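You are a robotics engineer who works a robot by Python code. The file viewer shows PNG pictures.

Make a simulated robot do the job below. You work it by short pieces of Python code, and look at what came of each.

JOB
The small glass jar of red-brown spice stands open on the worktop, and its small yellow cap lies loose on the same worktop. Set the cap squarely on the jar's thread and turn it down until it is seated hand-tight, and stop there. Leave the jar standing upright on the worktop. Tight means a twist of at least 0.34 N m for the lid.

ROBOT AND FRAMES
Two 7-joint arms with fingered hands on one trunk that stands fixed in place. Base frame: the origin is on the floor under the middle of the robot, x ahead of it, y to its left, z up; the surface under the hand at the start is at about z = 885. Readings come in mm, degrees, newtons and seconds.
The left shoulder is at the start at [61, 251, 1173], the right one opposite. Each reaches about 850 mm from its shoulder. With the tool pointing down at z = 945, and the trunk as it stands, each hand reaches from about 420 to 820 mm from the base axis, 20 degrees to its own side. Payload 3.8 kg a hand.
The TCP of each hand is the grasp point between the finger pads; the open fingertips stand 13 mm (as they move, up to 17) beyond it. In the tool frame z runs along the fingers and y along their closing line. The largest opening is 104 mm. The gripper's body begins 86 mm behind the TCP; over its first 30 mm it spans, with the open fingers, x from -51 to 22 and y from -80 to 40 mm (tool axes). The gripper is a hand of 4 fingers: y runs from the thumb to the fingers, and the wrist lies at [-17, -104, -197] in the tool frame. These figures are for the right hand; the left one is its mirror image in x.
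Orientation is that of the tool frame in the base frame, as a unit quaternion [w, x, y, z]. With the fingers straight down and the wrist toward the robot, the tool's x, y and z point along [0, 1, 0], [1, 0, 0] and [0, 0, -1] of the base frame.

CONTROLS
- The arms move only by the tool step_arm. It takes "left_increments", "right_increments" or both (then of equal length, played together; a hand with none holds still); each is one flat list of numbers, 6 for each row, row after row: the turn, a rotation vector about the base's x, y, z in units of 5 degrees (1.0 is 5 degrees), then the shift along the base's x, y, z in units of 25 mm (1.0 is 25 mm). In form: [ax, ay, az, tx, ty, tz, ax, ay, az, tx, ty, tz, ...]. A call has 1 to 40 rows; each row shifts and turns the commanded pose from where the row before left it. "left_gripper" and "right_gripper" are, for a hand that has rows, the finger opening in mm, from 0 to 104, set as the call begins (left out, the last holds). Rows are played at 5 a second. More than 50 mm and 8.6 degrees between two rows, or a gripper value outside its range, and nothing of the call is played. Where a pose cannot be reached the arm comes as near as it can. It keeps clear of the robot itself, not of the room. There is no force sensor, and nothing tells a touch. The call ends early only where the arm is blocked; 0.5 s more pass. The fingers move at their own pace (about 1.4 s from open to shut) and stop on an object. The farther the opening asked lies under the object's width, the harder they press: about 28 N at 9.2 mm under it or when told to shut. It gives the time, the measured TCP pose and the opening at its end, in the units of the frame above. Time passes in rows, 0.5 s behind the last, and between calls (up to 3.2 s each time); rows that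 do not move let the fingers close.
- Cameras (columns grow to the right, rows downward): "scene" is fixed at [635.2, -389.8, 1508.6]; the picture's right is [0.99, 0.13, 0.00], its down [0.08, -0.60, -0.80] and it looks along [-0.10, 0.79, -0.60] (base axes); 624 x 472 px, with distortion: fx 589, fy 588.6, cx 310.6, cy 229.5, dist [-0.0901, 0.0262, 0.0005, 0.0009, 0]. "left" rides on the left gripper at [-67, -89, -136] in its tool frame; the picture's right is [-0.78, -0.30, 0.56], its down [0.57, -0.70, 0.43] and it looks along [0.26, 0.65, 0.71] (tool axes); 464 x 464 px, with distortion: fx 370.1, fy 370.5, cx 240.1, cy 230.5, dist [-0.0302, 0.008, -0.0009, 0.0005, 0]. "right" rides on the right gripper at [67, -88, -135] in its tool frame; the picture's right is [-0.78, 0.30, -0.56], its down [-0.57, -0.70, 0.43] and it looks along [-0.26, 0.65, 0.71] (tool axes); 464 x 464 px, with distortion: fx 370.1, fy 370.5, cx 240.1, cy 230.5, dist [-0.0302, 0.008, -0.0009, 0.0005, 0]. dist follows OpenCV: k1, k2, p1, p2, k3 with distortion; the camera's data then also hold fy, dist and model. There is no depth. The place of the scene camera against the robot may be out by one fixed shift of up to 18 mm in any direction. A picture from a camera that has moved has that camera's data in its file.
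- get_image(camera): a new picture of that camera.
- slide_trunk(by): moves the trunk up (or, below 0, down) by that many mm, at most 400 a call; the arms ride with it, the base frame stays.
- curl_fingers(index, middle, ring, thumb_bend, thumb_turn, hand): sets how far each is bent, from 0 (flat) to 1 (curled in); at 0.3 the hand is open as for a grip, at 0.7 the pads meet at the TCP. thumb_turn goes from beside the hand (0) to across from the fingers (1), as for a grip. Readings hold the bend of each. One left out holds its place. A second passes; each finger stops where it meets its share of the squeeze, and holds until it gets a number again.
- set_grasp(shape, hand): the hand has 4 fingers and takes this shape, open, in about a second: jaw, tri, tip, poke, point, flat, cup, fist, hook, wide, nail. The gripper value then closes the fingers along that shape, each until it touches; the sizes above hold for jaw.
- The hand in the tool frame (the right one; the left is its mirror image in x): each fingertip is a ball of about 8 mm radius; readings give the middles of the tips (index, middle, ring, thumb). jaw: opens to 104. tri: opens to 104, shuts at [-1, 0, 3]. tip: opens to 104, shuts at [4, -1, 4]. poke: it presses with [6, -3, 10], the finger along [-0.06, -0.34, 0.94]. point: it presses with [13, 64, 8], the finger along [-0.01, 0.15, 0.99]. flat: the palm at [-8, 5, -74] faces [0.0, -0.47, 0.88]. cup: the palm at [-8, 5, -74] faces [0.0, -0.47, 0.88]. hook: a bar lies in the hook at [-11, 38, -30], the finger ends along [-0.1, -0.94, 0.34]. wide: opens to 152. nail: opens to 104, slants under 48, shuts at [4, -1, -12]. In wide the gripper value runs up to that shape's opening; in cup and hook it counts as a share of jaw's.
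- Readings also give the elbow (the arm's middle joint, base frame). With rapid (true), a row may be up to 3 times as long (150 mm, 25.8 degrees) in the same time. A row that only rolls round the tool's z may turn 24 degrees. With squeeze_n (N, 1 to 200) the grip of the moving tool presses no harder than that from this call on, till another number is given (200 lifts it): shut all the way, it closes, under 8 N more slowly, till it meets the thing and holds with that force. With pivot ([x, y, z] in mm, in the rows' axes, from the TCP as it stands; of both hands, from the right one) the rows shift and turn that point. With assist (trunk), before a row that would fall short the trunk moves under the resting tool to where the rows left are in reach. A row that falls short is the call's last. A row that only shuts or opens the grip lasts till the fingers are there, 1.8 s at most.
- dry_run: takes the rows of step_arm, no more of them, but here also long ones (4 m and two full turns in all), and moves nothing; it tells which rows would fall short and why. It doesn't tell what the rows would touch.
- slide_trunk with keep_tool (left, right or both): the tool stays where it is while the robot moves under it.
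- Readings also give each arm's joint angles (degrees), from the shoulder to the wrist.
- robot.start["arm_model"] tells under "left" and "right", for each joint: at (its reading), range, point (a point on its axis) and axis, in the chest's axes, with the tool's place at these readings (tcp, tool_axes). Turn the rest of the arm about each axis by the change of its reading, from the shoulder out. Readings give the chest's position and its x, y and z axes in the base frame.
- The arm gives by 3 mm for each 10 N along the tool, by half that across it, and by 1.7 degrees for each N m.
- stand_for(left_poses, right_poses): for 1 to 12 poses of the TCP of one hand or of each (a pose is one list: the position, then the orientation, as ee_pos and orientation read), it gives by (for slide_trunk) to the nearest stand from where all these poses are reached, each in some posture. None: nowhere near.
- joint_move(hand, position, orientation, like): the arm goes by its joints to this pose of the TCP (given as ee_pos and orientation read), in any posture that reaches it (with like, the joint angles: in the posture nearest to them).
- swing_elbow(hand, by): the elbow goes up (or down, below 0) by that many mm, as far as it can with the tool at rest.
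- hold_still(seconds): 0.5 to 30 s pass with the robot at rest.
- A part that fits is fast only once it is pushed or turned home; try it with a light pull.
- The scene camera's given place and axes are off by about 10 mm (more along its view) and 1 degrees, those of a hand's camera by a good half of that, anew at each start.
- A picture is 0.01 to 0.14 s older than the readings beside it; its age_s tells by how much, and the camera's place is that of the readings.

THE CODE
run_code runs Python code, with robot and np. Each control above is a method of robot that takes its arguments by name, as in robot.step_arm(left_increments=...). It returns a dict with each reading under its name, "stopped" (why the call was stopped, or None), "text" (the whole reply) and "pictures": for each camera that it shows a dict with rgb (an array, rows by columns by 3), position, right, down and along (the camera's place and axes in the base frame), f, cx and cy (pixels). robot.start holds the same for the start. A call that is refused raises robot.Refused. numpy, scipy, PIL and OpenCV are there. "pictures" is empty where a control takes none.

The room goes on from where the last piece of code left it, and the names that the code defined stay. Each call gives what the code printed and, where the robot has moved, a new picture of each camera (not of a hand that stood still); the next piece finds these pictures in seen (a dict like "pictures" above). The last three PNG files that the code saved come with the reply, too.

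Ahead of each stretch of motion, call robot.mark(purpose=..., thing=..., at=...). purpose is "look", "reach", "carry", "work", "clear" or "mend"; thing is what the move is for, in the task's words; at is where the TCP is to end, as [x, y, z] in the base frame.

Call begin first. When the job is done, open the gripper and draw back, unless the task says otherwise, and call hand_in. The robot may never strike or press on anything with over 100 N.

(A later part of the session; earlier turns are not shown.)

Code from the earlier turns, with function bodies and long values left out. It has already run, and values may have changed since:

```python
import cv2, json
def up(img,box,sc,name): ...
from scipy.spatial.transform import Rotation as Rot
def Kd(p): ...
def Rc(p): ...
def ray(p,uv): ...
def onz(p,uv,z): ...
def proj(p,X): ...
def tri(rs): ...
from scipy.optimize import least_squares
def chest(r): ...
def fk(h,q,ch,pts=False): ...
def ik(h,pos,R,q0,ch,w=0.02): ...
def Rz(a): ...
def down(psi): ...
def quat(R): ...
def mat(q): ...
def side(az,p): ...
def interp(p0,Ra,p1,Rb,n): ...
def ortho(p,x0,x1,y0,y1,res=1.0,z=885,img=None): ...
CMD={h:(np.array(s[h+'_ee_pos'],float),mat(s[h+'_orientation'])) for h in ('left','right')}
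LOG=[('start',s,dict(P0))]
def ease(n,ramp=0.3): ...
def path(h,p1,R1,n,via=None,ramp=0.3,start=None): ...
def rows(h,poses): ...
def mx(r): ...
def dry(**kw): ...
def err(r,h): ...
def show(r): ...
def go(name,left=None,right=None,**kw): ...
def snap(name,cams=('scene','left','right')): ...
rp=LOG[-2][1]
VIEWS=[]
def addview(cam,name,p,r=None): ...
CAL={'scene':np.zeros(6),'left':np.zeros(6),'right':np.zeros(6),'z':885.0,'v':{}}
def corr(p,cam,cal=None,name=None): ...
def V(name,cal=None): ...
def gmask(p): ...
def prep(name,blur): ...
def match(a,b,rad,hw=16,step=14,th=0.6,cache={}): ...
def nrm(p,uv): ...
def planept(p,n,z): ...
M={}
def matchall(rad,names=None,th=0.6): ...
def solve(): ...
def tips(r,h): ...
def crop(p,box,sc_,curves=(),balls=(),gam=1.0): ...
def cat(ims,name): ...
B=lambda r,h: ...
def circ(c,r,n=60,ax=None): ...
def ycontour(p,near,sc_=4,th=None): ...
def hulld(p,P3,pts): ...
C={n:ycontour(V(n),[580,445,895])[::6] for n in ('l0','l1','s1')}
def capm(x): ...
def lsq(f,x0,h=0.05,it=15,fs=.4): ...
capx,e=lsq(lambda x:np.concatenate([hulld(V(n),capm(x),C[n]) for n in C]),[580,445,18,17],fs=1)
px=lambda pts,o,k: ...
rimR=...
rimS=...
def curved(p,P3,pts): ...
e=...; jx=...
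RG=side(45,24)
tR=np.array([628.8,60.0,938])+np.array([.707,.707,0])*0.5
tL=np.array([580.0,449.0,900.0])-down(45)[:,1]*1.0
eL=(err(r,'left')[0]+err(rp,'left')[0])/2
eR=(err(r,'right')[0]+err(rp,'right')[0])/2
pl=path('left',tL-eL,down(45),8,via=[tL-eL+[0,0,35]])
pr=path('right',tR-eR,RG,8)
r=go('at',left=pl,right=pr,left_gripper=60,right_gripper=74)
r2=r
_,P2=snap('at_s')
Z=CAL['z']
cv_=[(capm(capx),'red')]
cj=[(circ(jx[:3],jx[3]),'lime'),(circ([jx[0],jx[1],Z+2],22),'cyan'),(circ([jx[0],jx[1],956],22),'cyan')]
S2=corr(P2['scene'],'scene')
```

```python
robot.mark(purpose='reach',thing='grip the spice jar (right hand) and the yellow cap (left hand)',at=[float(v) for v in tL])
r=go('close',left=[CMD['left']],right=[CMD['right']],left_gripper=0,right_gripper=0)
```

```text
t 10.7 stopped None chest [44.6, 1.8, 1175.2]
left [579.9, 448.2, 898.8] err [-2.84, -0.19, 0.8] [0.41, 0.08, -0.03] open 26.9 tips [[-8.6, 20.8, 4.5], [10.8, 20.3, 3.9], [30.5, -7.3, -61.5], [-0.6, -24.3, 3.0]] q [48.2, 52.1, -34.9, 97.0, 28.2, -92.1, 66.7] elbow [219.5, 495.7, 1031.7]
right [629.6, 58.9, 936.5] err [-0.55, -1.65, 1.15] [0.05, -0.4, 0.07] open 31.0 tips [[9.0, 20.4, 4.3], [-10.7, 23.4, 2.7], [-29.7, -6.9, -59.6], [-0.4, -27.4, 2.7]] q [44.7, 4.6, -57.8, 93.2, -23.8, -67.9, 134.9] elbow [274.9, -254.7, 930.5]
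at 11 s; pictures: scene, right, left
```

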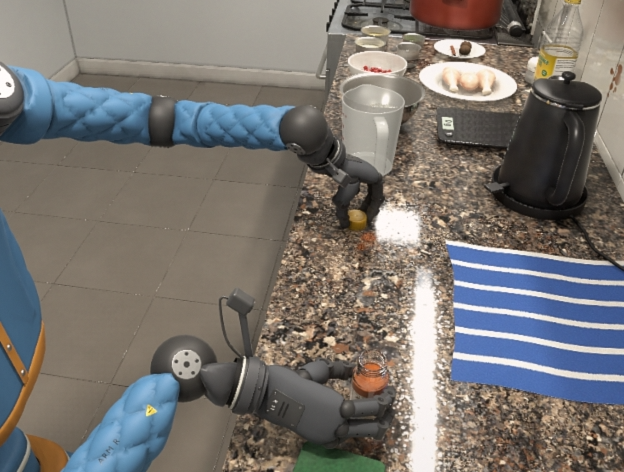

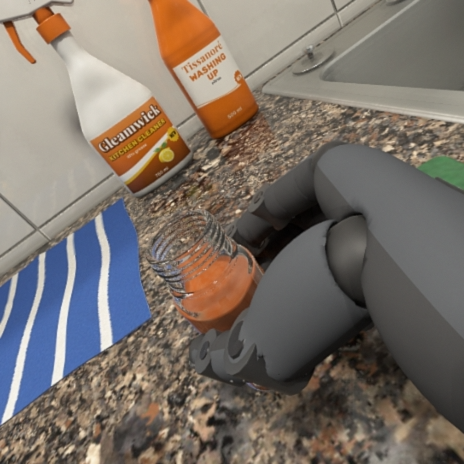

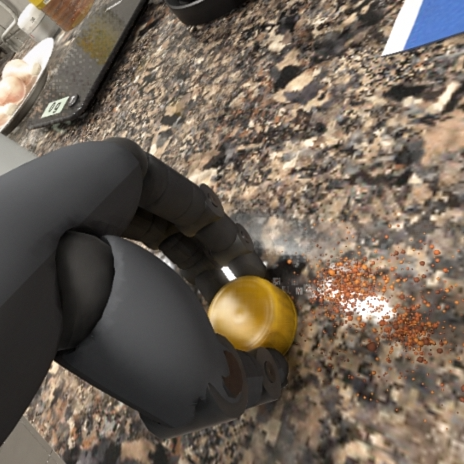

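```python
r3=r
_,P3=snap('close_s')
addview('left','l3',P3['left'],r3);addview('right','r3',P3['right'],r3)
matchall(6,['l3','r3']);solve();Z=CAL['z']
cat([crop(V('l3'),(180,210,320,440),5,cv_,B(r3,'left'),.7),crop(V('r3'),(135,190,295,420),5,cj,B(r3,'right'),.8)],'a.png')
S3=corr(P3['scene'],'scene')
cat([crop(S3,(320,175,400,245),9,cv_,B(r3,'left'),.7),crop(S3,(320,340,420,460),7,cj,B(r3,'right'),.8)],'b.png')
print(r3['text'])
```

```text
s0 l3 187 [-0.01  1.03] [0.19, 0.24]
s0 r3 32 [ 2.12 -0.84] [0.27, 0.16]
s1 l3 191 [-0.01  1.03] [0.19, 0.24]
s1 r3 34 [ 2.07 -0.82] [0.34, 0.18]
l0 l3 106 [-0.09  0.85] [0.19, 0.18]
l0 r3 17 [ 0.92 -0.29] [0.08, 0.04]
r0 r3 229 [ 2.48 -1.57] [0.48, 0.52]
l1 l3 237 [-0.04  0.96] [0.12, 0.18]
r1 r3 186 [ 2.36 -1.21] [0.81, 0.59]
l2 l3 250 [-0.06  0.98] [0.14, 0.18]
r2 r3 276 [ 2.24 -1.28] [0.69, 0.59]
scene [-27.22, -2.83, 3.4, -0.52, -0.09, -1.51] sd [1.68, 1.3, 1.75, 0.04, 0.08, 0.06]
left [-3.48, -4.64, 7.23, -0.26, -0.28, 0.19] sd [1.1, 0.82, 0.98, 0.08, 0.07, 0.08]
right [8.48, 1.9, -16.08, 0.28, 0.0, 0.1] sd [0.99, 0.72, 1.42, 0.06, 0.08, 0.08]
z 885.68 1.26 cost 112.0
l0 [-0.33, -0.46, 0.35, -0.02, -0.06, 0.05]
r0 [-0.1, -0.27, -0.44, 0.05, -0.02, -0.05]
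l1 [-0.5, 0.1, 0.28, -0.02, -0.04, 0.01]
r1 [-0.12, -0.78, 0.37, 0.09, 0.05, -0.04]
l2 [0.34, 0.15, -0.28, 0.01, 0.05, -0.02]
r2 [0.4, 0.63, -0.39, -0.08, -0.0, 0.05]
l3 [0.38, 0.07, -0.21, 0.02, 0.04, -0.04]
r3 [0.08, 0.48, 0.14, -0.05, -0.03, 0.05]
t: 10.7
left_ee_pos: [579.9, 448.2, 898.8]
left_orientation: [-0.002, 0.383, 0.924, 0.003]
left_opening: 26.9
left_shape: tri
left_bend: [0.6, 0.6, 1.0, 0.6, 1.0]
left_fingertips: [[-8.6, 20.8, 4.5], [10.8, 20.3, 3.9], [30.5, -7.3, -61.5], [-0.6, -24.3, 3.0]]
left_joint angles: [48.2, 52.1, -34.9, 97.0, 28.2, -92.1, 66.7]
left_elbow: [219.5, 495.7, 1031.7]
right_ee_pos: [629.6, 58.9, 936.5]
right_orientation: [-0.208, 0.773, 0.322, 0.506]
right_opening: 31.0
right_shape: tri
right_bend: [0.6, 0.59, 0.99, 0.6, 1.0]
right_fingertips: [[9.0, 20.4, 4.3], [-10.7, 23.4, 2.7], [-29.7, -6.9, -59.6], [-0.4, -27.4, 2.7]]
right_joint angles: [44.7, 4.6, -57.8, 93.2, -23.8, -67.9, 134.9]
right_elbow: [274.9, -254.7, 930.5]
left joints allow a turn about the tool's z of: [140.0, -100.0]
right joints allow a turn about the tool's z of: [90.0, -230.0]
trunk travel left (down, up): [-325.0, 431.0]
chest position: [44.6, 1.8, 1175.2]
chest axes: [[0.9936, -0.0001, -0.1129], [0.0, 1.0, -0.0014], [0.1129, 0.0013, 0.9936]]
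at 11 s; pictures: a.png, b.png
```

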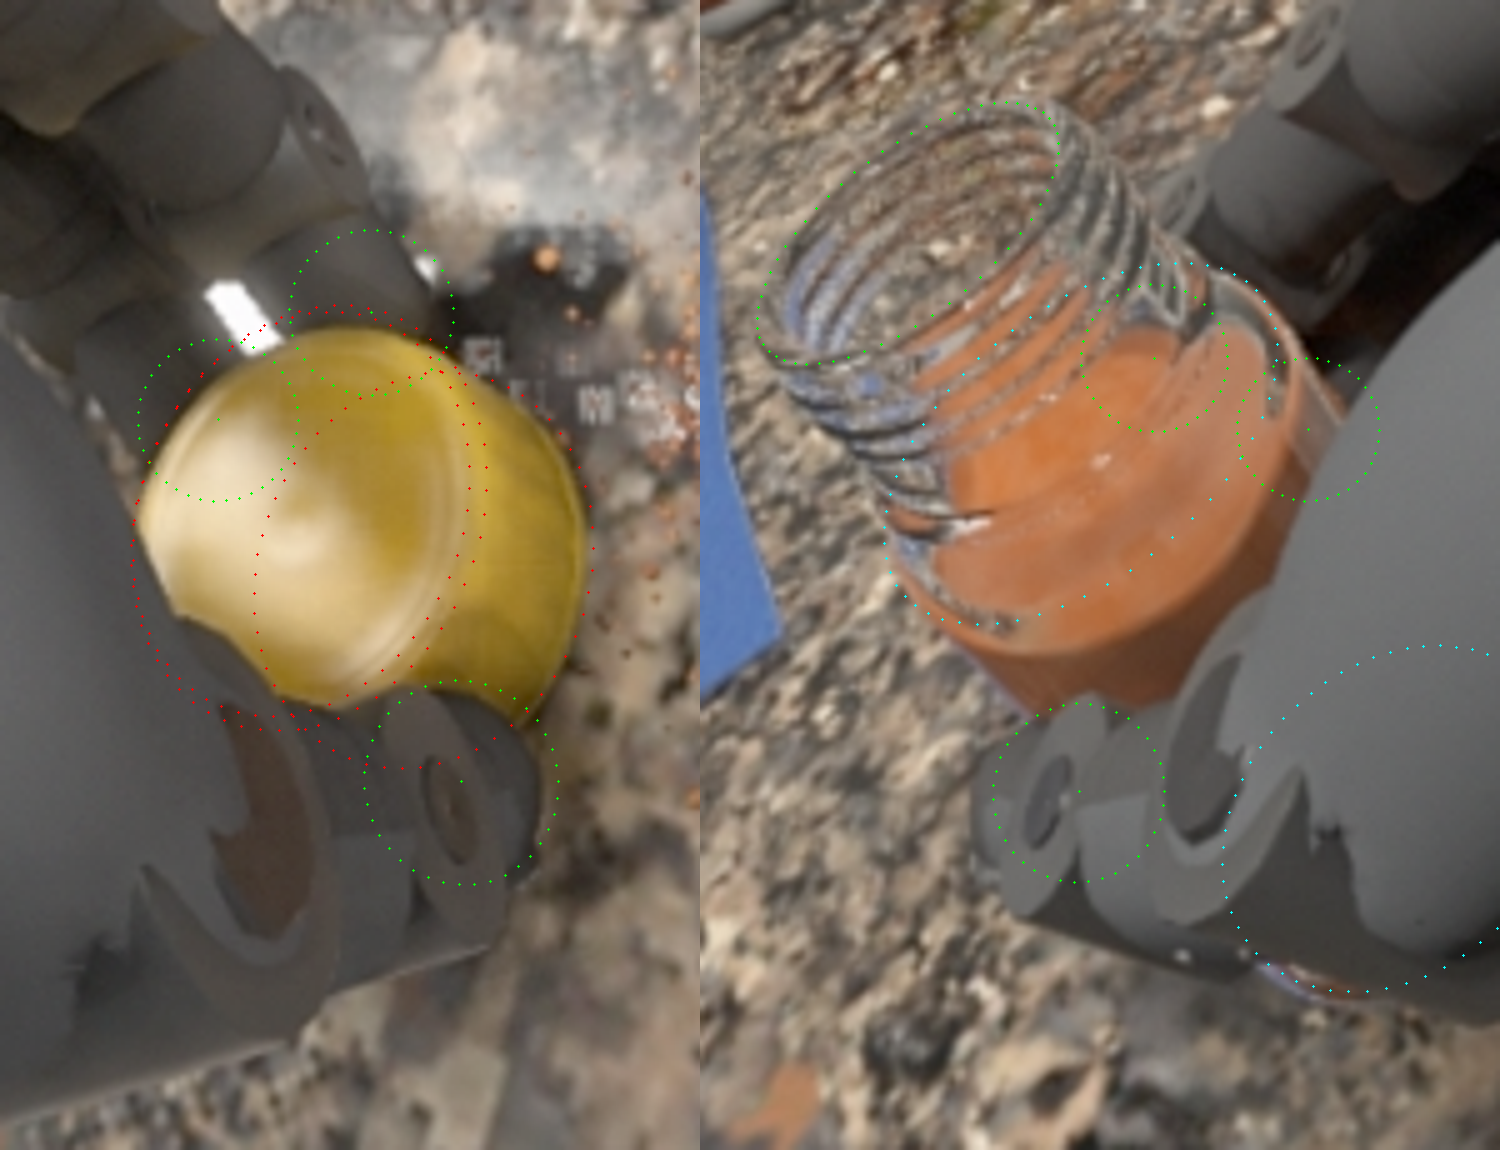

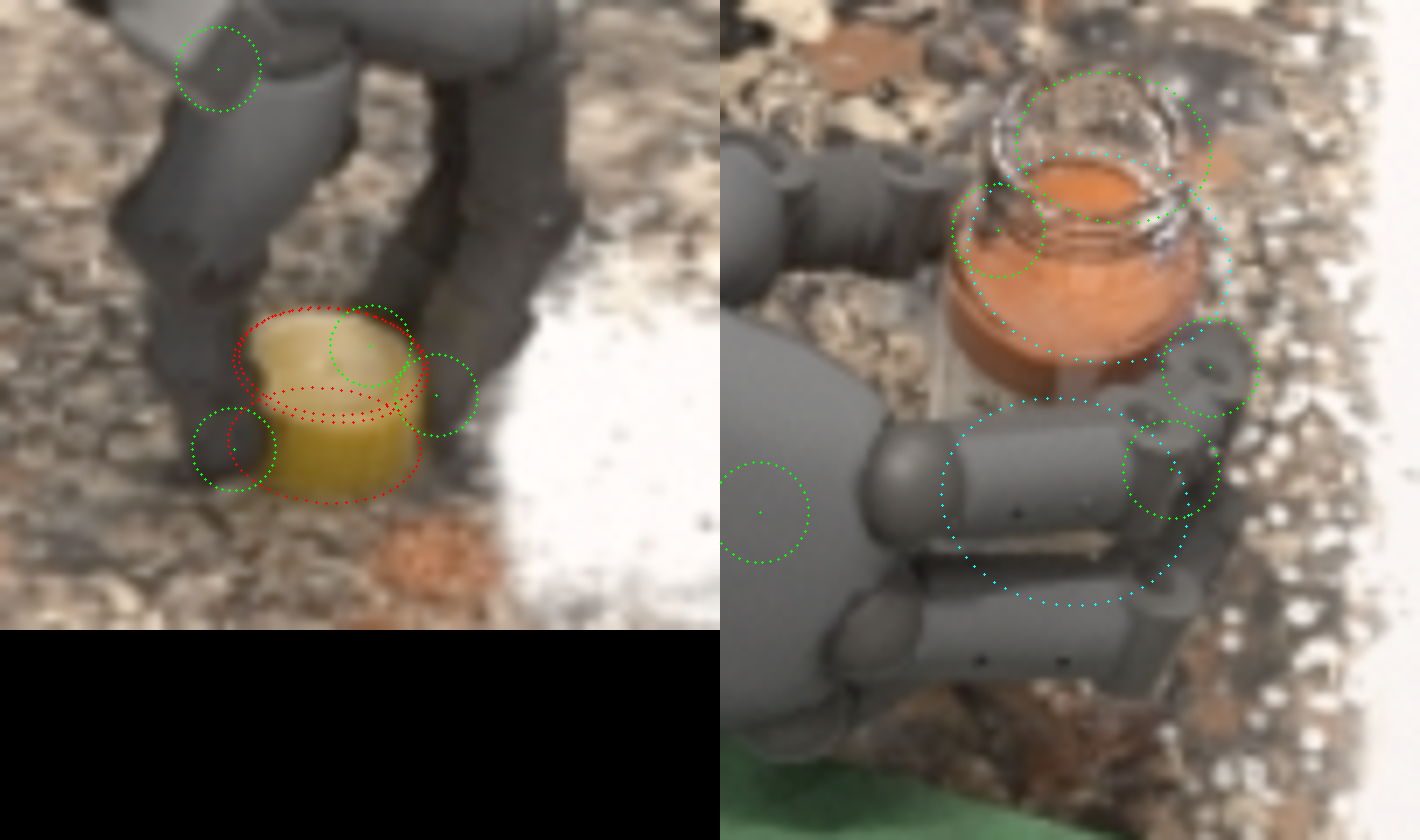

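```python
addview('scene','s3',P3['scene'])
S2=corr(P2['scene'],'scene');S3=V('s3')
jx,e=lsq(lambda x:np.r_[curved(V('r1'),circ(x[:3],x[3]),rimR),curved(V('s0'),circ(x[:3],x[3]),rimS)],jx,fs=1);print('mouth before',jx,e)
cj=[(circ(jx[:3],jx[3]),'lime')]+[(circ([jx[0],jx[1],z],r_),'cyan') for z,r_ in ((953,21),(941,22),(Z+2,21.5))]
cat([crop(V('r2'),(140,195,275,350),6,cj),crop(V('r3'),(140,195,275,350),6,cj)],'a.png')
cat([crop(S2,(345,342,400,430),11,cj),crop(S3,(345,342,400,430),11,cj)],'b.png')
```

```text
mouth before [627.45  59.82 985.02  15.85] 0.3246930637084597
at 11 s; pictures: a.png, b.png
```

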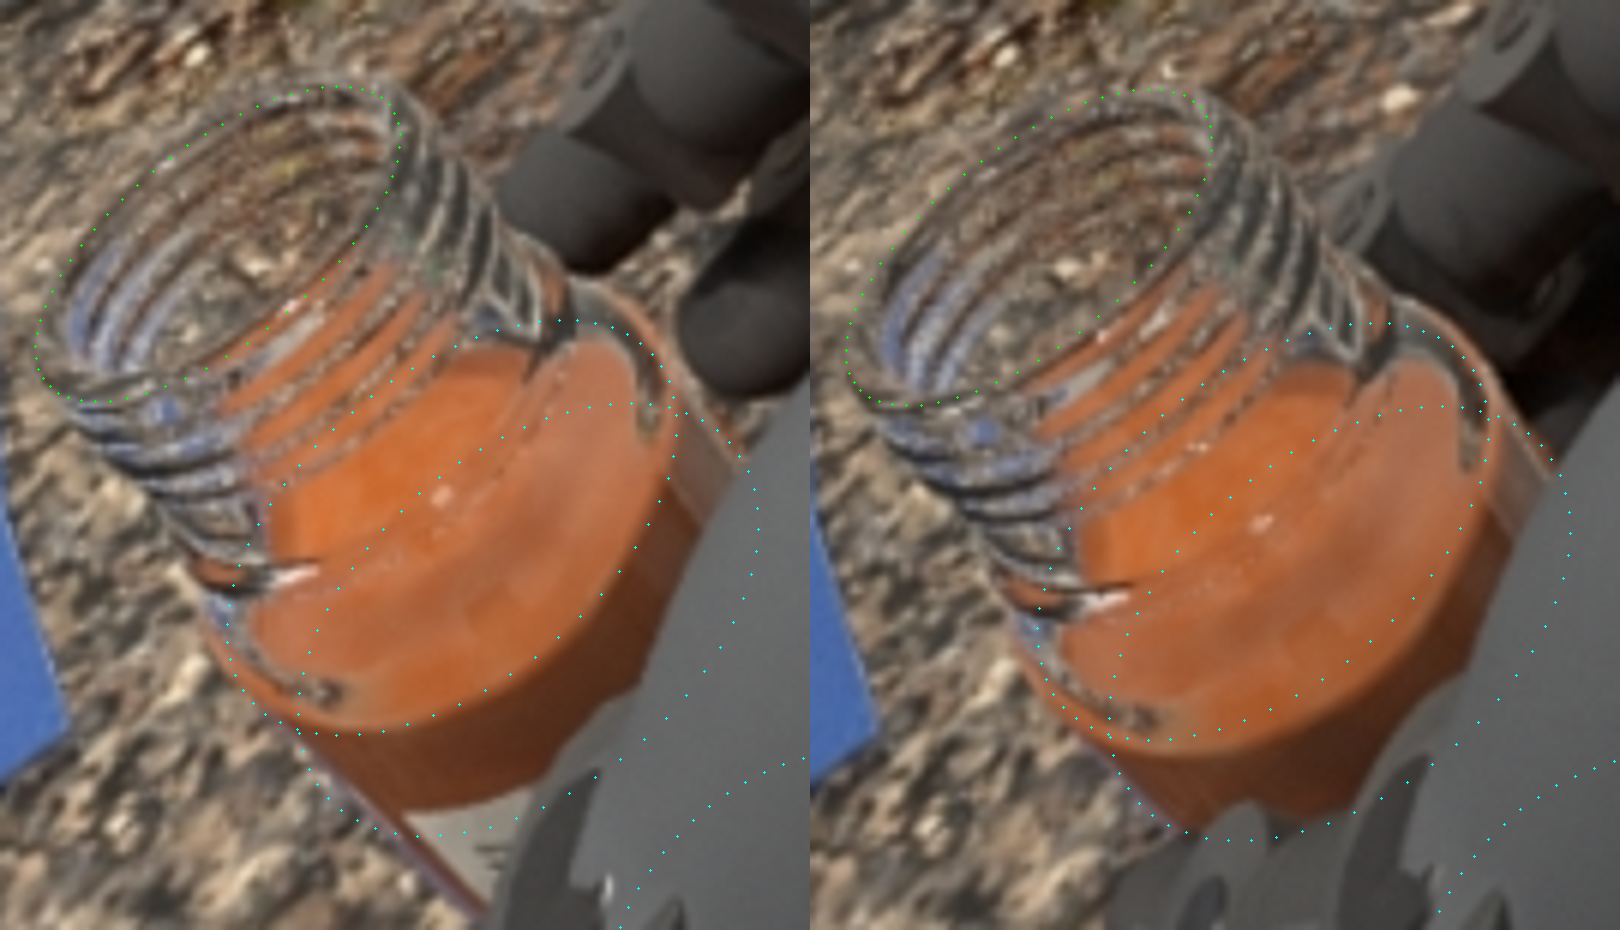

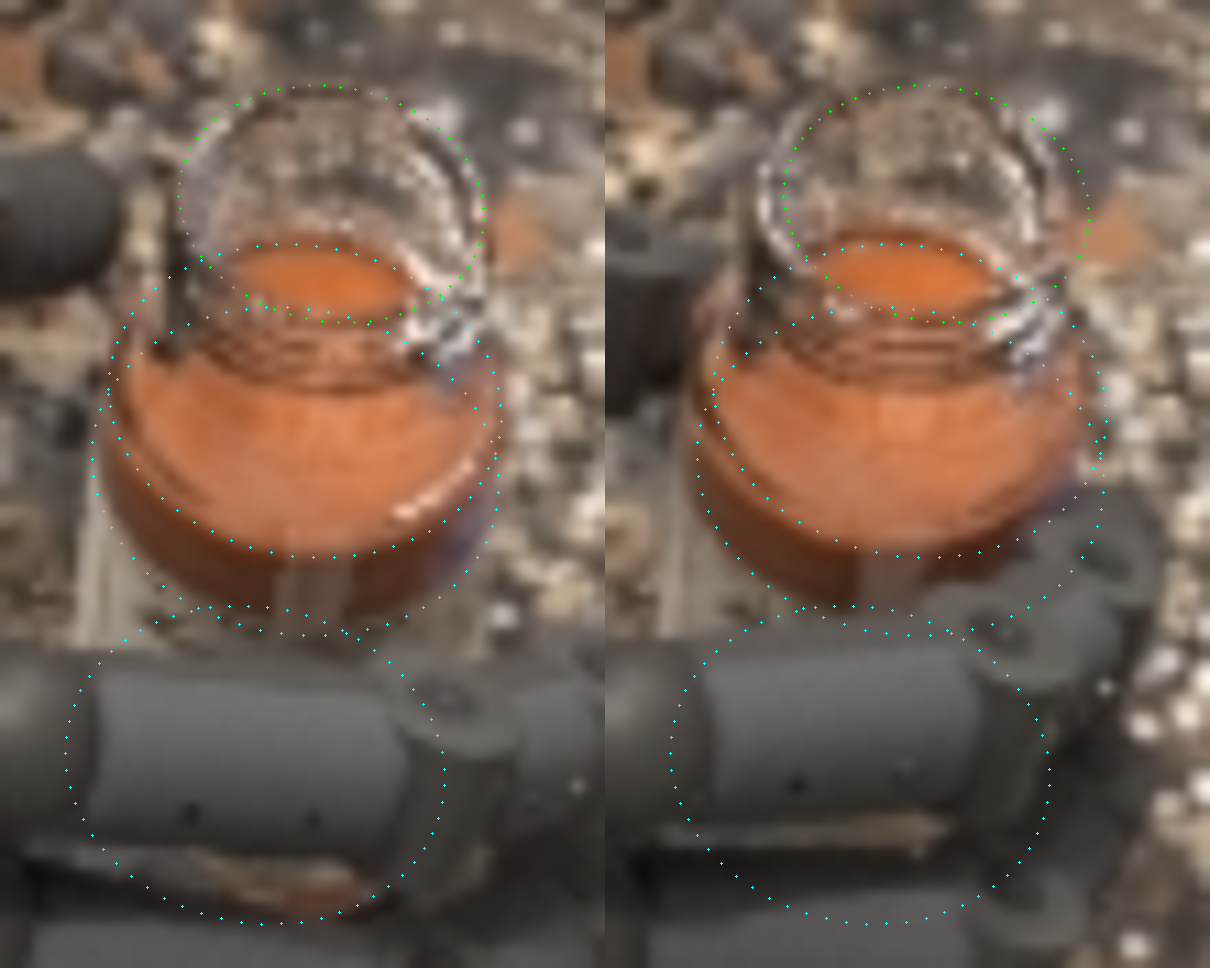

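```python
ch=chest(r3)
Jt=np.array([625,60.5,988.])
q00,e=ik('left',Jt,down(-20),np.array(r3['left_joint angles']),ch)
for rng in (range(0,91,15),range(-45,-121,-15)):
    q=q00
    for psi in rng:
        q,e=ik('left',Jt,down(psi),q,ch);print(psi,q.round(),round(e,1),fk('left',q,ch,True)[2][3].round())
off=np.array([-2.9,-0.2,0.9])
for a,b in ((55,-90),(60,-95),(50,-85)):
    print(a,b)
    pp=path('left',Jt+[0,0,25]-off,down(a),6,via=[[583,448,1020],[620,150,1040]])
    pp+=[(Jt-off,down(v)) for v in np.linspace(a,b,20)]
    dry(left=pp)
```

```text
0 [ 71.  12. -51.  87.  29. -96.  49.] 0.0 [ 359.  294. 1056.]
15 [  72.    8.  -52.   84.   22. -104.   61.] 0.0 [ 362.  271. 1059.]
30 [  73.    3.  -53.   78.   17. -111.   73.] 0.0 [ 365.  245. 1065.]
45 [  83.    3.  -66.   70.   30. -113.   93.] 0.0 [ 378.  239. 1111.]
60 [  91.   -1.  -79.   60.   45. -113.  110.] 0.0 [ 382.  218. 1153.]
75 [  96.   -7.  -87.   45.   57. -113.  120.] 0.0 [ 377.  181. 1176.]
90 [  97.  -20.  -88.   16.   57. -112.  120.] 0.1 [ 352.  111. 1179.]
-45 [ 71.  16. -46.  80.  56. -81.   0.] 0.0 [ 355.  322. 1060.]
-60 [ 73.  15. -44.  73.  65. -82. -19.] 0.0 [ 360.  314. 1068.]
-75 [ 76.  12. -43.  63.  73. -85. -38.] 0.0 [ 367.  298. 1081.]
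-90 [ 80.   8. -42.  50.  78. -91. -57.] 0.0 [ 376.  274. 1104.]
-105 [ 87.   1. -43.  29.  81. -97. -80.] 0.0 [ 382.  234. 1144.]
-120 [  94.   -6.  -47.   11.   83. -101. -101.] 11.1 [ 379.  197. 1180.]
55 -90
{'left_increments': (np.float64(7.6), np.float64(110.2))}
every row is in reach
left fingertips at the last pose, as now bent (base frame): [[616.0, 39.0, 985.0], [636.0, 39.0, 985.0], [655.0, 67.0, 1051.0], [625.0, 85.0, 985.0]]
60 -95
{'left_increments': (np.float64(8.2), np.float64(110.2))}
every row is in reach
left fingertips at the last pose, as now bent (base frame): [[615.0, 40.0, 985.0], [634.0, 38.0, 985.0], [656.0, 65.0, 1051.0], [628.0, 85.0, 985.0]]
50 -85
{'left_increments': (np.float64(7.1), np.float64(110.2))}
every row is in reach
left fingertips at the last pose, as now bent (base frame): [[618.0, 39.0, 985.0], [638.0, 40.0, 985.0], [655.0, 70.0, 1051.0], [623.0, 85.0, 985.0]]
at 11 s; pictures: scene
```

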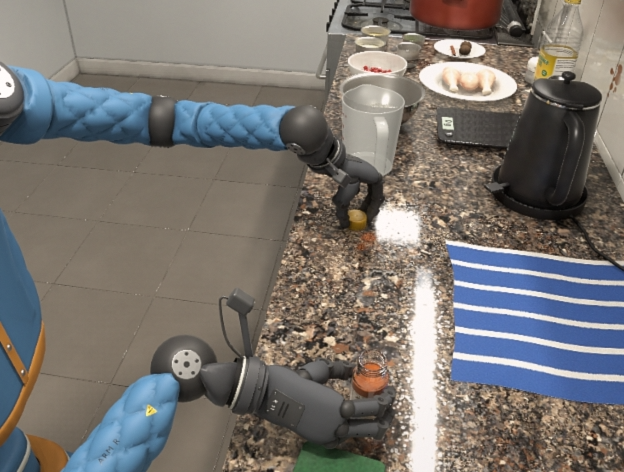

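```python
hov=np.array([625.5,61.5,1011.])
robot.mark(purpose='carry',thing="yellow cap to the jar's mouth",at=[float(v) for v in hov])
pl=path('left',hov-off,down(45),18,via=[[583,448,1010],[615,260,1060],[628,65,1060]])
print(mx(rows('left',pl)),[p[0].round().tolist() for p in pl])
r4=go('hover',left=pl,squeeze_n=15)
_,P4=snap('hover_s')
```

```text
(np.float64(0.0), np.float64(41.8)) [[583.0, 448.0, 903.0], [583.0, 447.0, 915.0], [584.0, 440.0, 934.0], [586.0, 426.0, 956.0], [590.0, 403.0, 978.0], [594.0, 372.0, 997.0], [599.0, 337.0, 1013.0], [604.0, 298.0, 1025.0], [609.0, 258.0, 1034.0], [614.0, 217.0, 1040.0], [618.0, 178.0, 1043.0], [621.0, 142.0, 1043.0], [624.0, 110.0, 1039.0], [626.0, 86.0, 1033.0], [628.0, 71.0, 1025.0], [628.0, 64.0, 1018.0], [628.0, 62.0, 1012.0], [628.0, 62.0, 1010.0]]
t 15.4 stopped None chest [45.2, -0.4, 1175.0]
left [625.7, 62.2, 1011.0] err [-2.7, 0.5, 0.9] [-0.0, 0.0, -0.03] open 29.4 tips [[-8.3, 22.2, 4.3], [10.8, 20.3, 3.9], [30.2, -3.3, -64.1], [-0.2, -26.4, 1.4]] q [99.3, 6.3, -87.7, 71.4, 56.1, -104.7, 104.3] elbow [382.9, 259.0, 1192.9]
right [629.0, 57.8, 937.1] err [-1.15, -2.75, 1.75] [0.14, -0.36, 0.13] open 30.6 tips [[9.0, 20.4, 4.3], [-10.7, 23.4, 2.7], [-29.6, -4.9, -64.0], [-0.4, -27.4, 2.7]] q [44.7, 4.6, -57.8, 93.2, -23.9, -67.9, 134.9] elbow [274.9, -254.7, 930.5]
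at 15 s; pictures: scene, left
```

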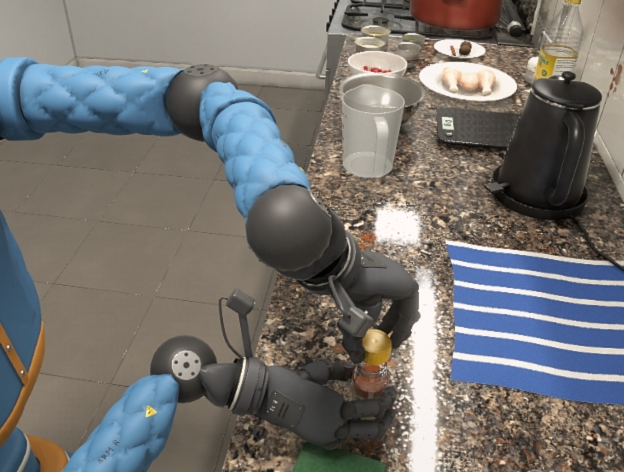

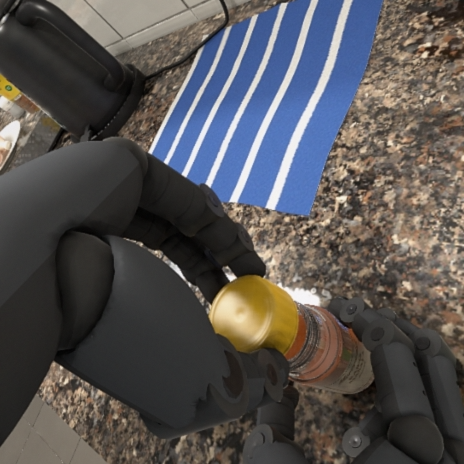

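```python
addview('left','l4',P4['left'],r4);addview('right','r4',P4['right'],r4);addview('scene','s4',P4['scene'])
VIEWS[:]=[v for v in VIEWS if v['name'] not in ('s3',)]
matchall(6,['l4','r4']);
for k in [k for k in M if 's3' in k or 's4' in k]:M.pop(k)
solve();Z=CAL['z']
up(P4['right']['rgb'],(0,0,464,464),2,'a.png')
cat([crop(V('l4'),(195,260,385,410),5,gam=.8),crop(V('s4'),(345,315,405,410),9,gam=.8)],'b.png')
crop(V('r4'),(50,110,280,350),5,gam=.8).save('c.png')
```

```text
s0 l4 147 [0.67 0.18] [0.29, 0.52]
s1 l4 147 [0.66 0.17] [0.28, 0.51]
s1 r4 6 [-0.86  0.54] [0.5, 0.32]
l0 l4 59 [ 0.5  -0.31] [0.35, 0.47]
l0 r4 17 [-0.92  0.15] [0.09, 0.07]
r0 l4 103 [0.7  0.58] [0.17, 0.14]
r0 r4 171 [-1.75  1.21] [0.53, 0.35]
l1 l4 10 [ 0.62 -0.85] [0.46, 0.43]
r1 l4 88 [0.67 0.53] [0.24, 0.21]
r1 r4 127 [-1.76  0.95] [0.68, 0.58]
r2 l4 43 [0.59 0.48] [0.31, 0.25]
r2 r4 219 [-1.6   1.12] [0.65, 0.57]
r3 l4 47 [0.62 0.5 ] [0.32, 0.23]
r3 r4 253 [-1.6   0.91] [0.63, 0.73]
l4 r4 15 [-1.66  0.1 ] [0.1, 0.11]
l4 s4 143 [-0.64 -0.19] [0.29, 0.49]
scene [-26.49, -2.97, 4.23, -0.52, -0.13, -1.55] sd [1.38, 1.13, 1.27, 0.03, 0.06, 0.05]
left [-3.6, -4.61, 7.12, -0.3, -0.29, 0.17] sd [1.03, 0.79, 0.88, 0.06, 0.06, 0.07]
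right [8.34, 1.66, -15.7, 0.26, -0.06, 0.06] sd [0.81, 0.66, 1.29, 0.05, 0.07, 0.07]
z 885.81 1.04 cost 195.7
l0 [-0.07, -0.61, 0.64, -0.02, -0.06, 0.05]
r0 [-0.07, -0.46, -0.36, 0.1, -0.0, -0.06]
l1 [-0.53, 0.02, 0.4, -0.02, -0.03, 0.0]
r1 [-0.22, -0.61, 0.52, 0.07, 0.06, -0.04]
l2 [0.34, 0.09, -0.14, 0.01, 0.05, -0.02]
r2 [0.35, 0.73, -0.39, -0.12, -0.01, 0.04]
l3 [0.38, 0.01, -0.07, 0.03, 0.04, -0.04]
r3 [0.04, 0.58, 0.13, -0.09, -0.04, 0.05]
l4 [-0.23, 0.35, -0.69, -0.01, -0.01, 0.02]
r4 [0.15, -0.19, -0.21, 0.05, -0.01, 0.01]
at 15 s; pictures: a.png, b.png, c.png
```

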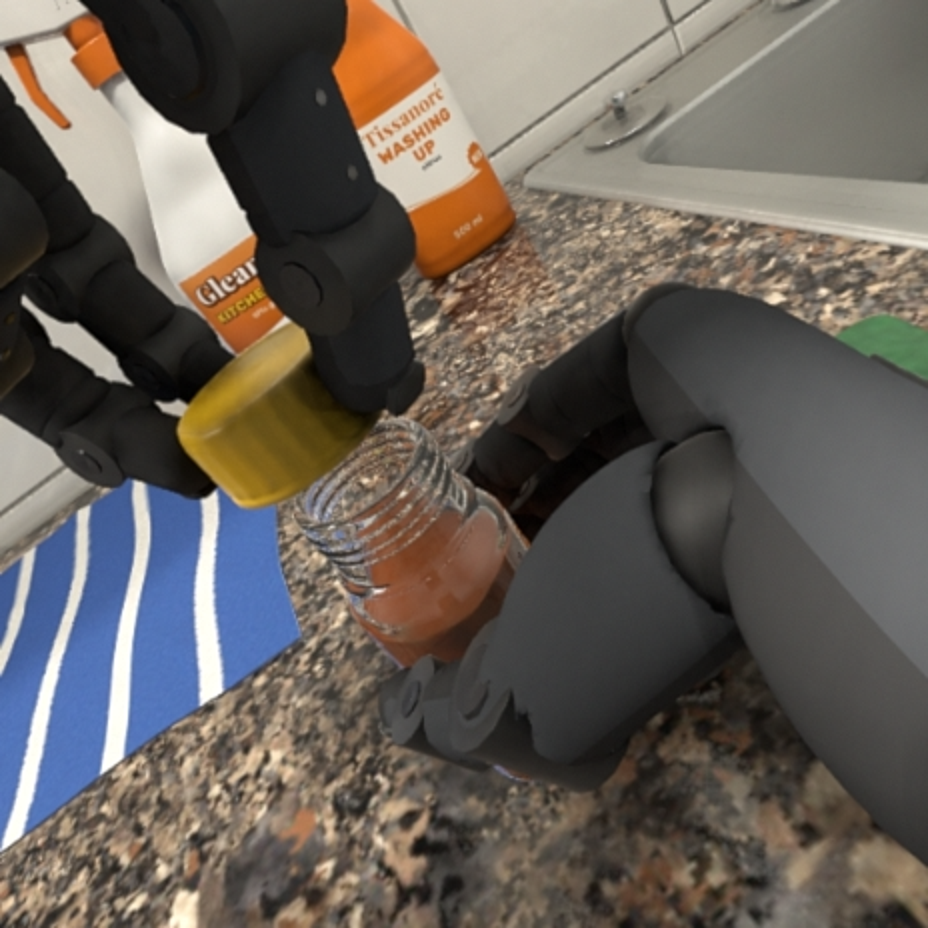

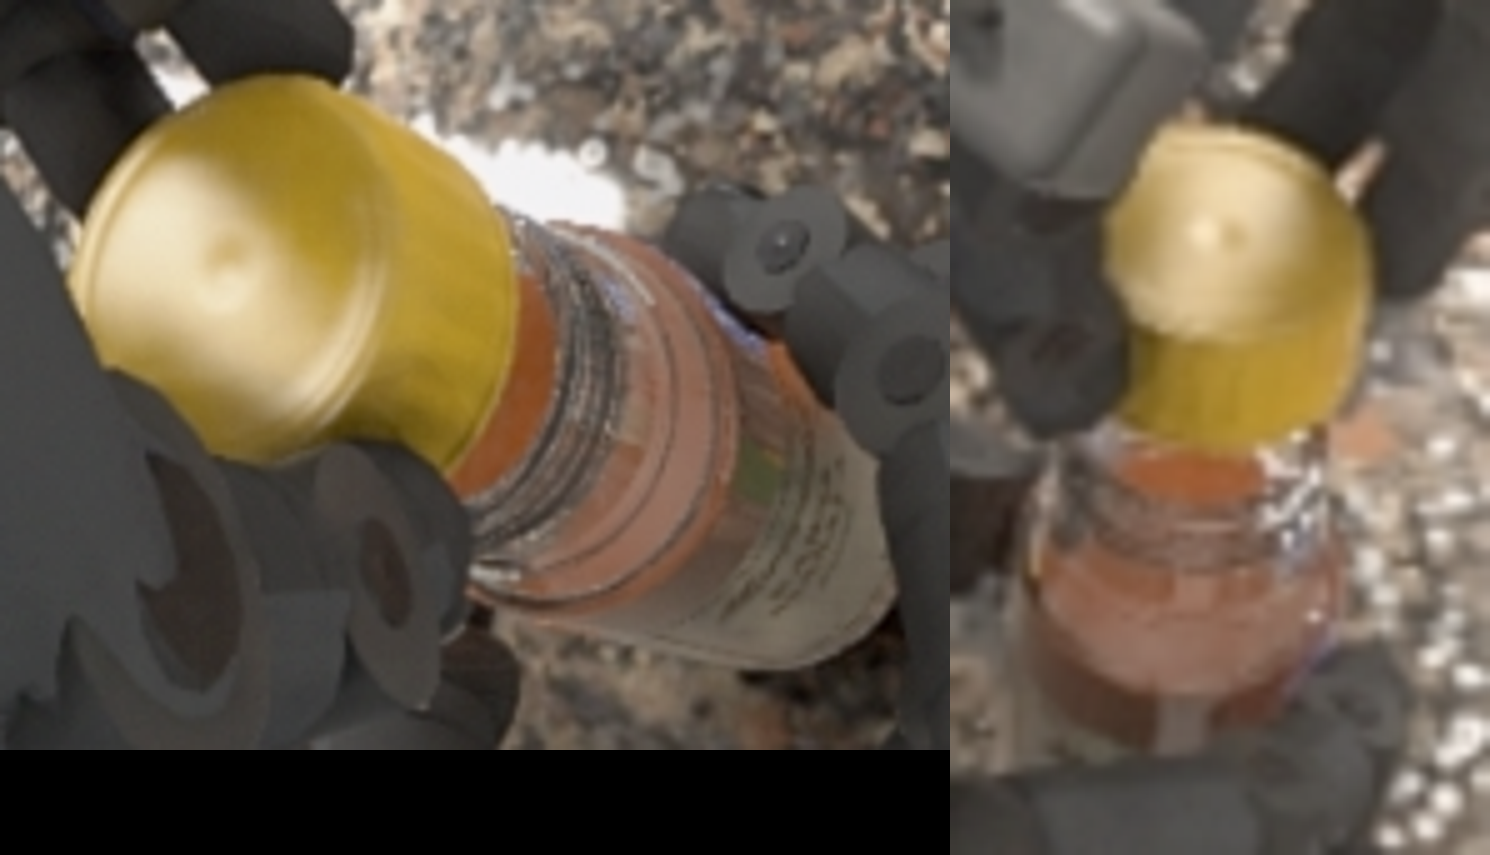

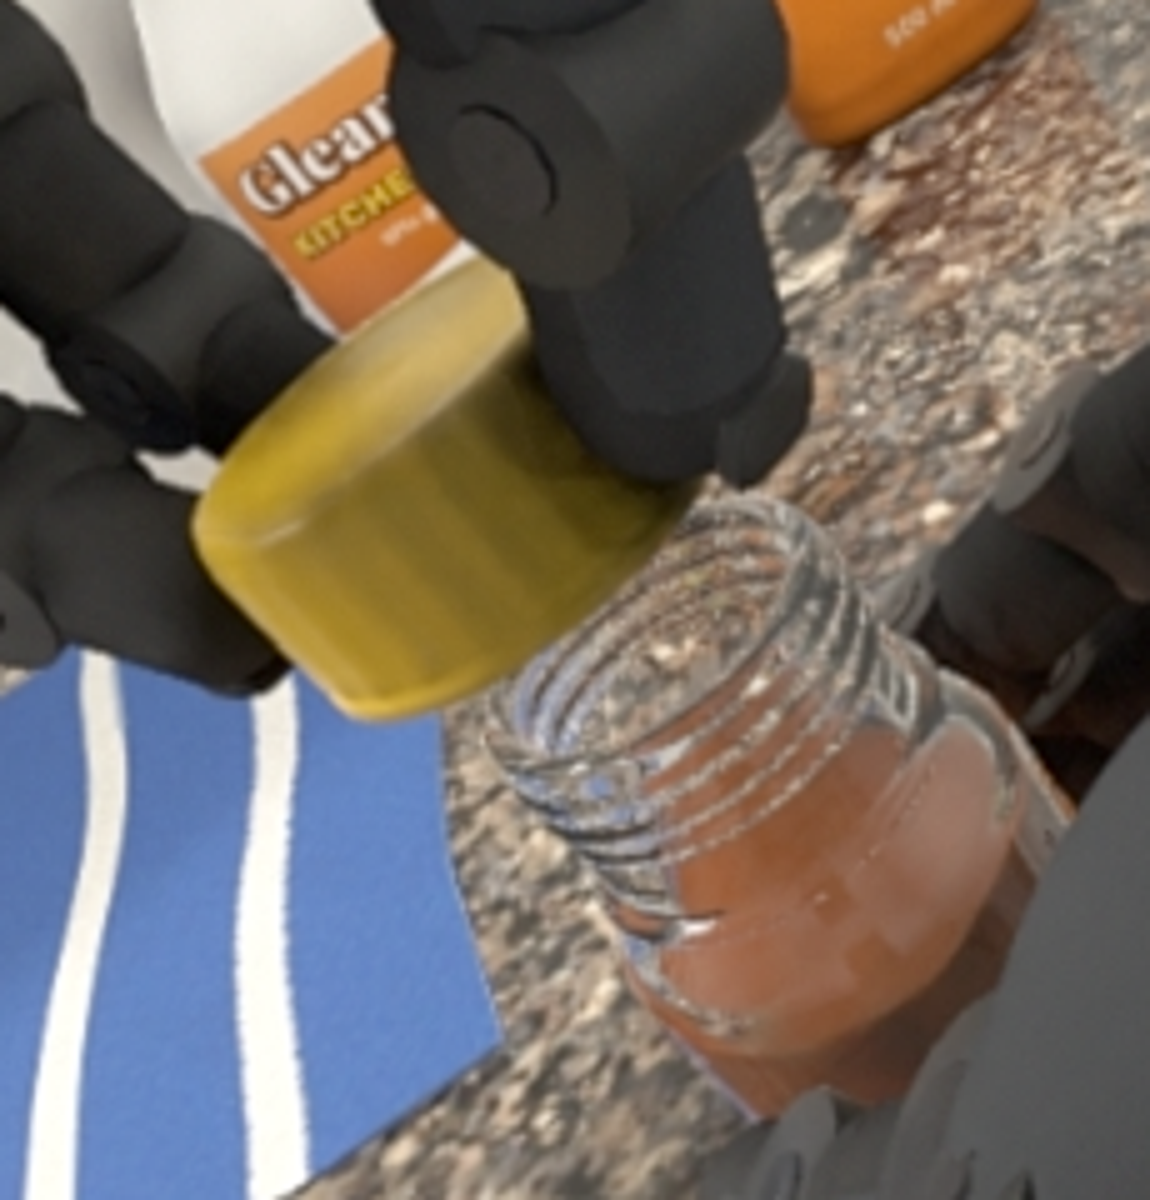

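```python
capR=px([(480,257),(430,284),(380,314),(335,346),(290,385),(250,425),(215,475),(194,520),(200,560),(240,612),(290,667),(335,705),(380,721),(430,713),(480,690),(530,659),(580,622),(630,575),(675,525),(698,488)],[50,110],5)
capL=px([(75,265),(88,215),(120,165),(160,125),(210,90),(260,75),(310,77),(350,95),(400,125),(450,160),(490,200),(513,250),(520,300),(513,360),(495,415),(465,460)],[195,260],5)
capS=px(np.array([(1200,124),(1250,128),(1300,152),(1340,190),(1368,240),(1373,300),(1362,360),(1335,412),(1280,443),(1220,452),(1160,440),(1120,415)])-[950,0],[345,315],9)
def axv(a,b):
    v=np.array([np.tan(np.radians(a)),np.tan(np.radians(b)),1]);return v/np.linalg.norm(v)
def cap3(x,Rr_,H):
    c=np.array(x[:3]);a=axv(x[3],x[4])
    return np.vstack([circ(c,Rr_-.4,ax=a),circ(c+a*.6,Rr_,ax=a),circ(c+a*(H-1.6),Rr_-.1,ax=a),circ(c+a*(H-.4),Rr_-.7,ax=a),circ(c+a*H,Rr_-1.6,ax=a)])
obs={'r4':capR,'l4':capL,'s4':capS}
cx4,e=lsq(lambda x:np.concatenate([hulld(V(n),cap3(x,x[5],x[6]),p_) for n,p_ in obs.items()]),[625,61,998,0,0,18.5,19.5],fs=1);print('cap',cx4,e)
CR,CH=cx4[5:]
rimR3=px(np.array([(853,350),(860,310),(890,255),(950,185),(1030,130),(1110,100),(1170,97),(1210,115),(1223,150),(1200,240),(1140,315),(1060,375),(980,410),(900,418),(865,395)])-[810,0],[140,195],6)
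rimS3=px(np.array([(757,190),(775,130),(830,92),(900,80),(970,92),(1030,135),(1060,200),(790,275),(850,310),(920,316)])-[605,0],[345,342],11)
rimL4=px([(500,208),(540,245),(565,300),(568,360),(552,425),(515,485),(475,520)],[195,260],5)
j4,e=lsq(lambda x:np.r_[curved(V('r3'),circ(x[:3],x[3]),rimR3),curved(V('s4'),circ(x[:3],x[3]),rimS3)*1.5,curved(V('l4'),circ(x[:3],x[3]),rimL4)*.5],jx,fs=1);print('mouth',j4,e)
cv_=[(cap3(cx4,CR,CH)[:180],'red'),(circ(j4[:3],j4[3]),'lime')]+[(circ([j4[0],j4[1],z],r_),'cyan') for z,r_ in ((953,21),(Z+6,22))]
cat([crop(V('l4'),(195,260,385,410),5,cv_,gam=.8),crop(V('s4'),(345,315,405,410),9,cv_,gam=.8)],'b.png')
crop(V('r4'),(70,150,280,350),6,cv_,gam=.8).save('c.png')
```

```text
cap [623.57  60.56 999.19   1.01   0.98  19.97  16.92] 0.42481859407386113
mouth [624.89  59.51 985.47  16.36] 0.5094654383006774
at 15 s; pictures: b.png, c.png
```

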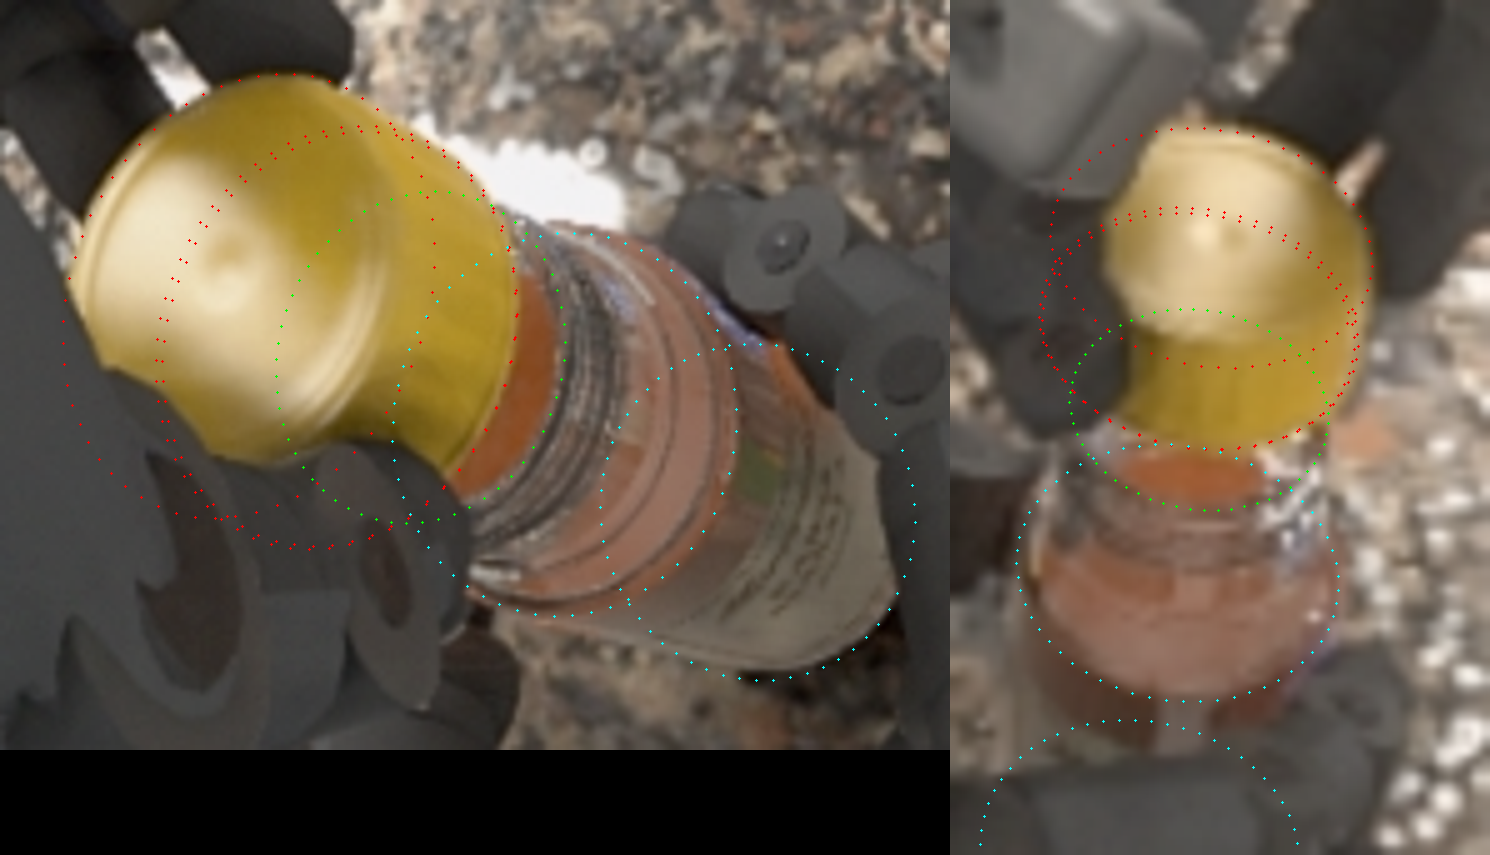

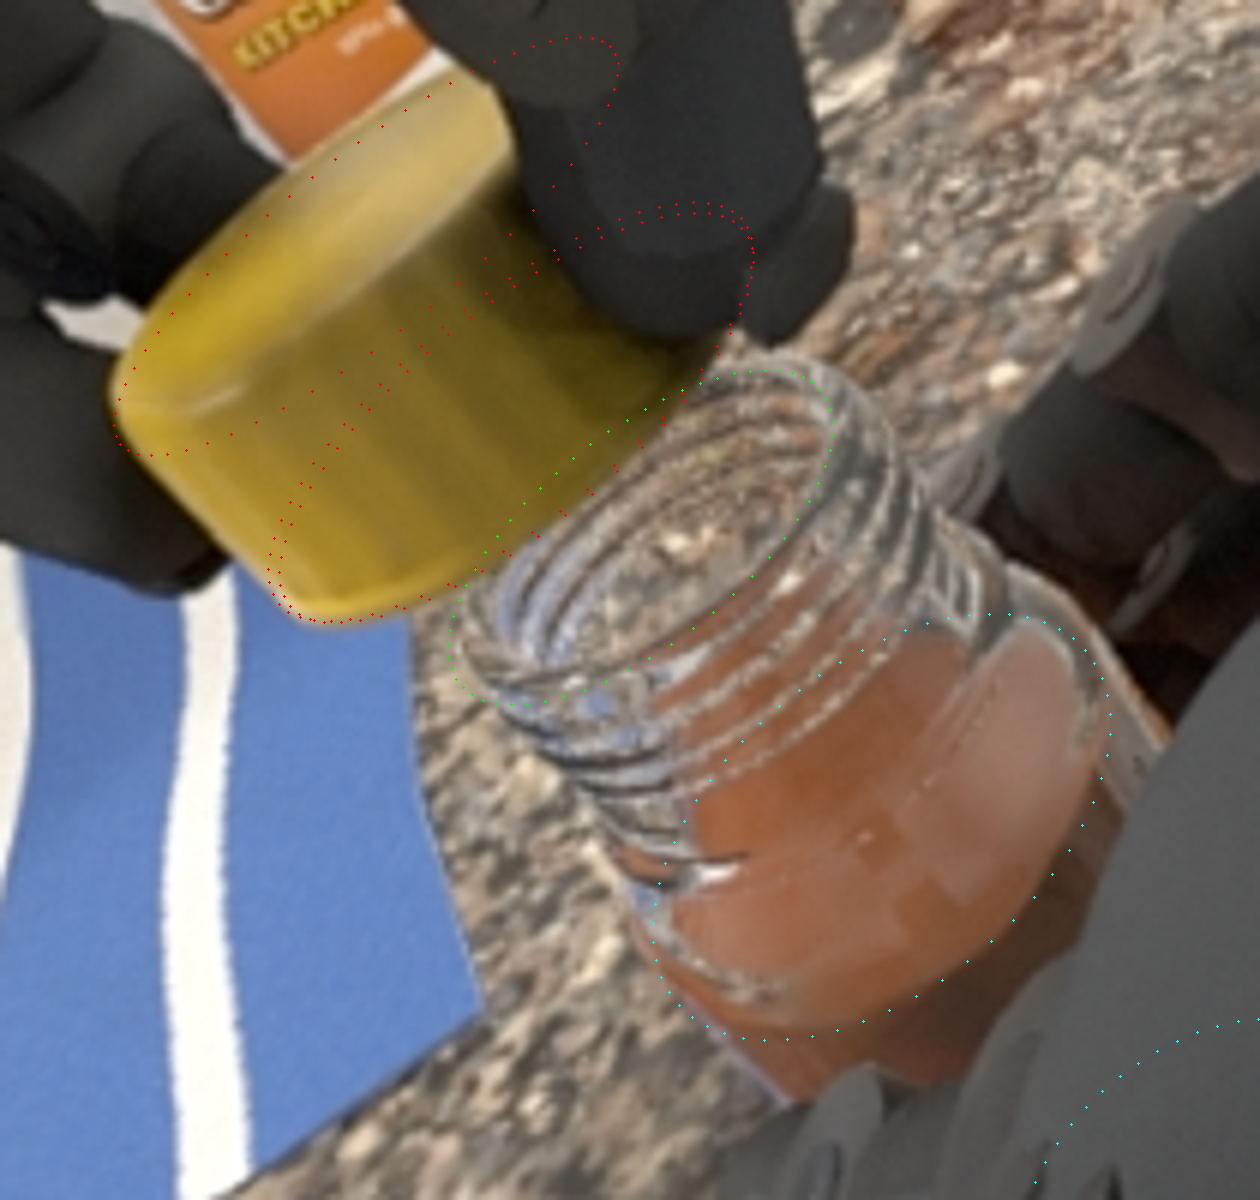

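```python
capL1=px(np.array([(980,345),(988,280),(1015,205),(1070,143),(1140,98),(1220,83),(1290,93),(1360,125),(1430,168),(1490,218),(1528,280),(1543,360),(1535,450),(1500,530),(1440,590),(1370,625),(1300,635),(1230,622),(1150,595),(1080,555),(1020,485),(988,410)])-[880,0],[265,285],8)
capL2=px([(135,500),(160,430),(205,368),(265,322),(330,305),(390,318),(450,350),(510,390),(555,440),(578,510),(575,590),(548,665),(495,725),(430,758),(370,766),(320,752)],[180,210],5)
capL0=px(np.array([(228,450),(245,390),(295,335),(360,314),(420,330),(470,370),(505,410),(515,455),(495,530),(440,585),(380,597),(320,577),(260,530)]),[260,220],8)
o_={'l1':capL1,'l2':capL2,'l0':capL0}
cx0,e=lsq(lambda x:np.concatenate([hulld(V(n),cap3([x[0],x[1],x[4],0,0],x[2],x[3]),p_) for n,p_ in o_.items()]),[579,449,18.5,19.5,Z],fs=1);print('cap on table',cx0,e,Z)
cx0b,e=lsq(lambda x:np.concatenate([hulld(V(n),cap3([x[0],x[1],Z,0,0],x[2],x[3]),p_) for n,p_ in o_.items()]),[579,449,18.5,19.5],fs=1);print('cap on table z fixed',cx0b,e)
CR,CH=cx0b[2:4]
dim={'l4':px([(228,265)],[195,260],5)[0],'s4':px([(272,232)],[345,315],9)[0]}
def fcap(x,obs,dim={},names=None):
    r_=[hulld(V(n),cap3(x,CR,CH),p_) for n,p_ in obs.items() if not names or n in names]
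    for n,u in dim.items():
        if not names or n in names:r_.append(proj(V(n),np.array(x[:3])+axv(x[3],x[4])*(CH-.7))[0]-u)
    return np.concatenate(r_)
for names in (None,['l4','r4'],['r4','s4'],['l4','s4']):
    c_,e=lsq(lambda x:fcap(x,obs,dim,names),[625,61,998,0,0],fs=1);print(names,c_,e)
    if names is None:cx4=c_
cv_=[(cap3(cx4,CR,CH)[:180],'red'),(circ(j4[:3],j4[3]),'lime')]
cat([crop(V('l4'),(195,260,385,410),5,cv_,gam=.8),crop(V('s4'),(345,315,405,410),9,cv_,gam=.8)],'b.png')
crop(V('r4'),(70,150,280,350),5,cv_,gam=.8).save('c.png')
c0=[(cap3([cx0b[0],cx0b[1],Z,0,0],CR,CH)[:180],'red')]
cat([crop(V('l1'),(270,285,355,370),7,c0),crop(V('l2'),(195,260,305,370),6,c0),crop(V('s1'),(338,200,376,238),13,c0)],'a.png')
```

```text
cap on table [579.58 450.08  19.06  19.77 884.66] 0.18216601796742804 885.813396694326
cap on table z fixed [579.48 449.62  19.08  19.14] 0.2329371045314387
None [623.85  60.52 997.73   3.78   1.91] 0.4502513507431135
['l4', 'r4'] [623.79  60.48 997.75   3.81   1.87] 0.5128618492079269
['r4', 's4'] [624.56  61.61 997.47   3.63   0.59] 0.30092402525001294
['l4', 's4'] [623.69  59.45 998.53   3.52   3.54] 0.2054931288897197
at 15 s; pictures: b.png, c.png, a.png
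```

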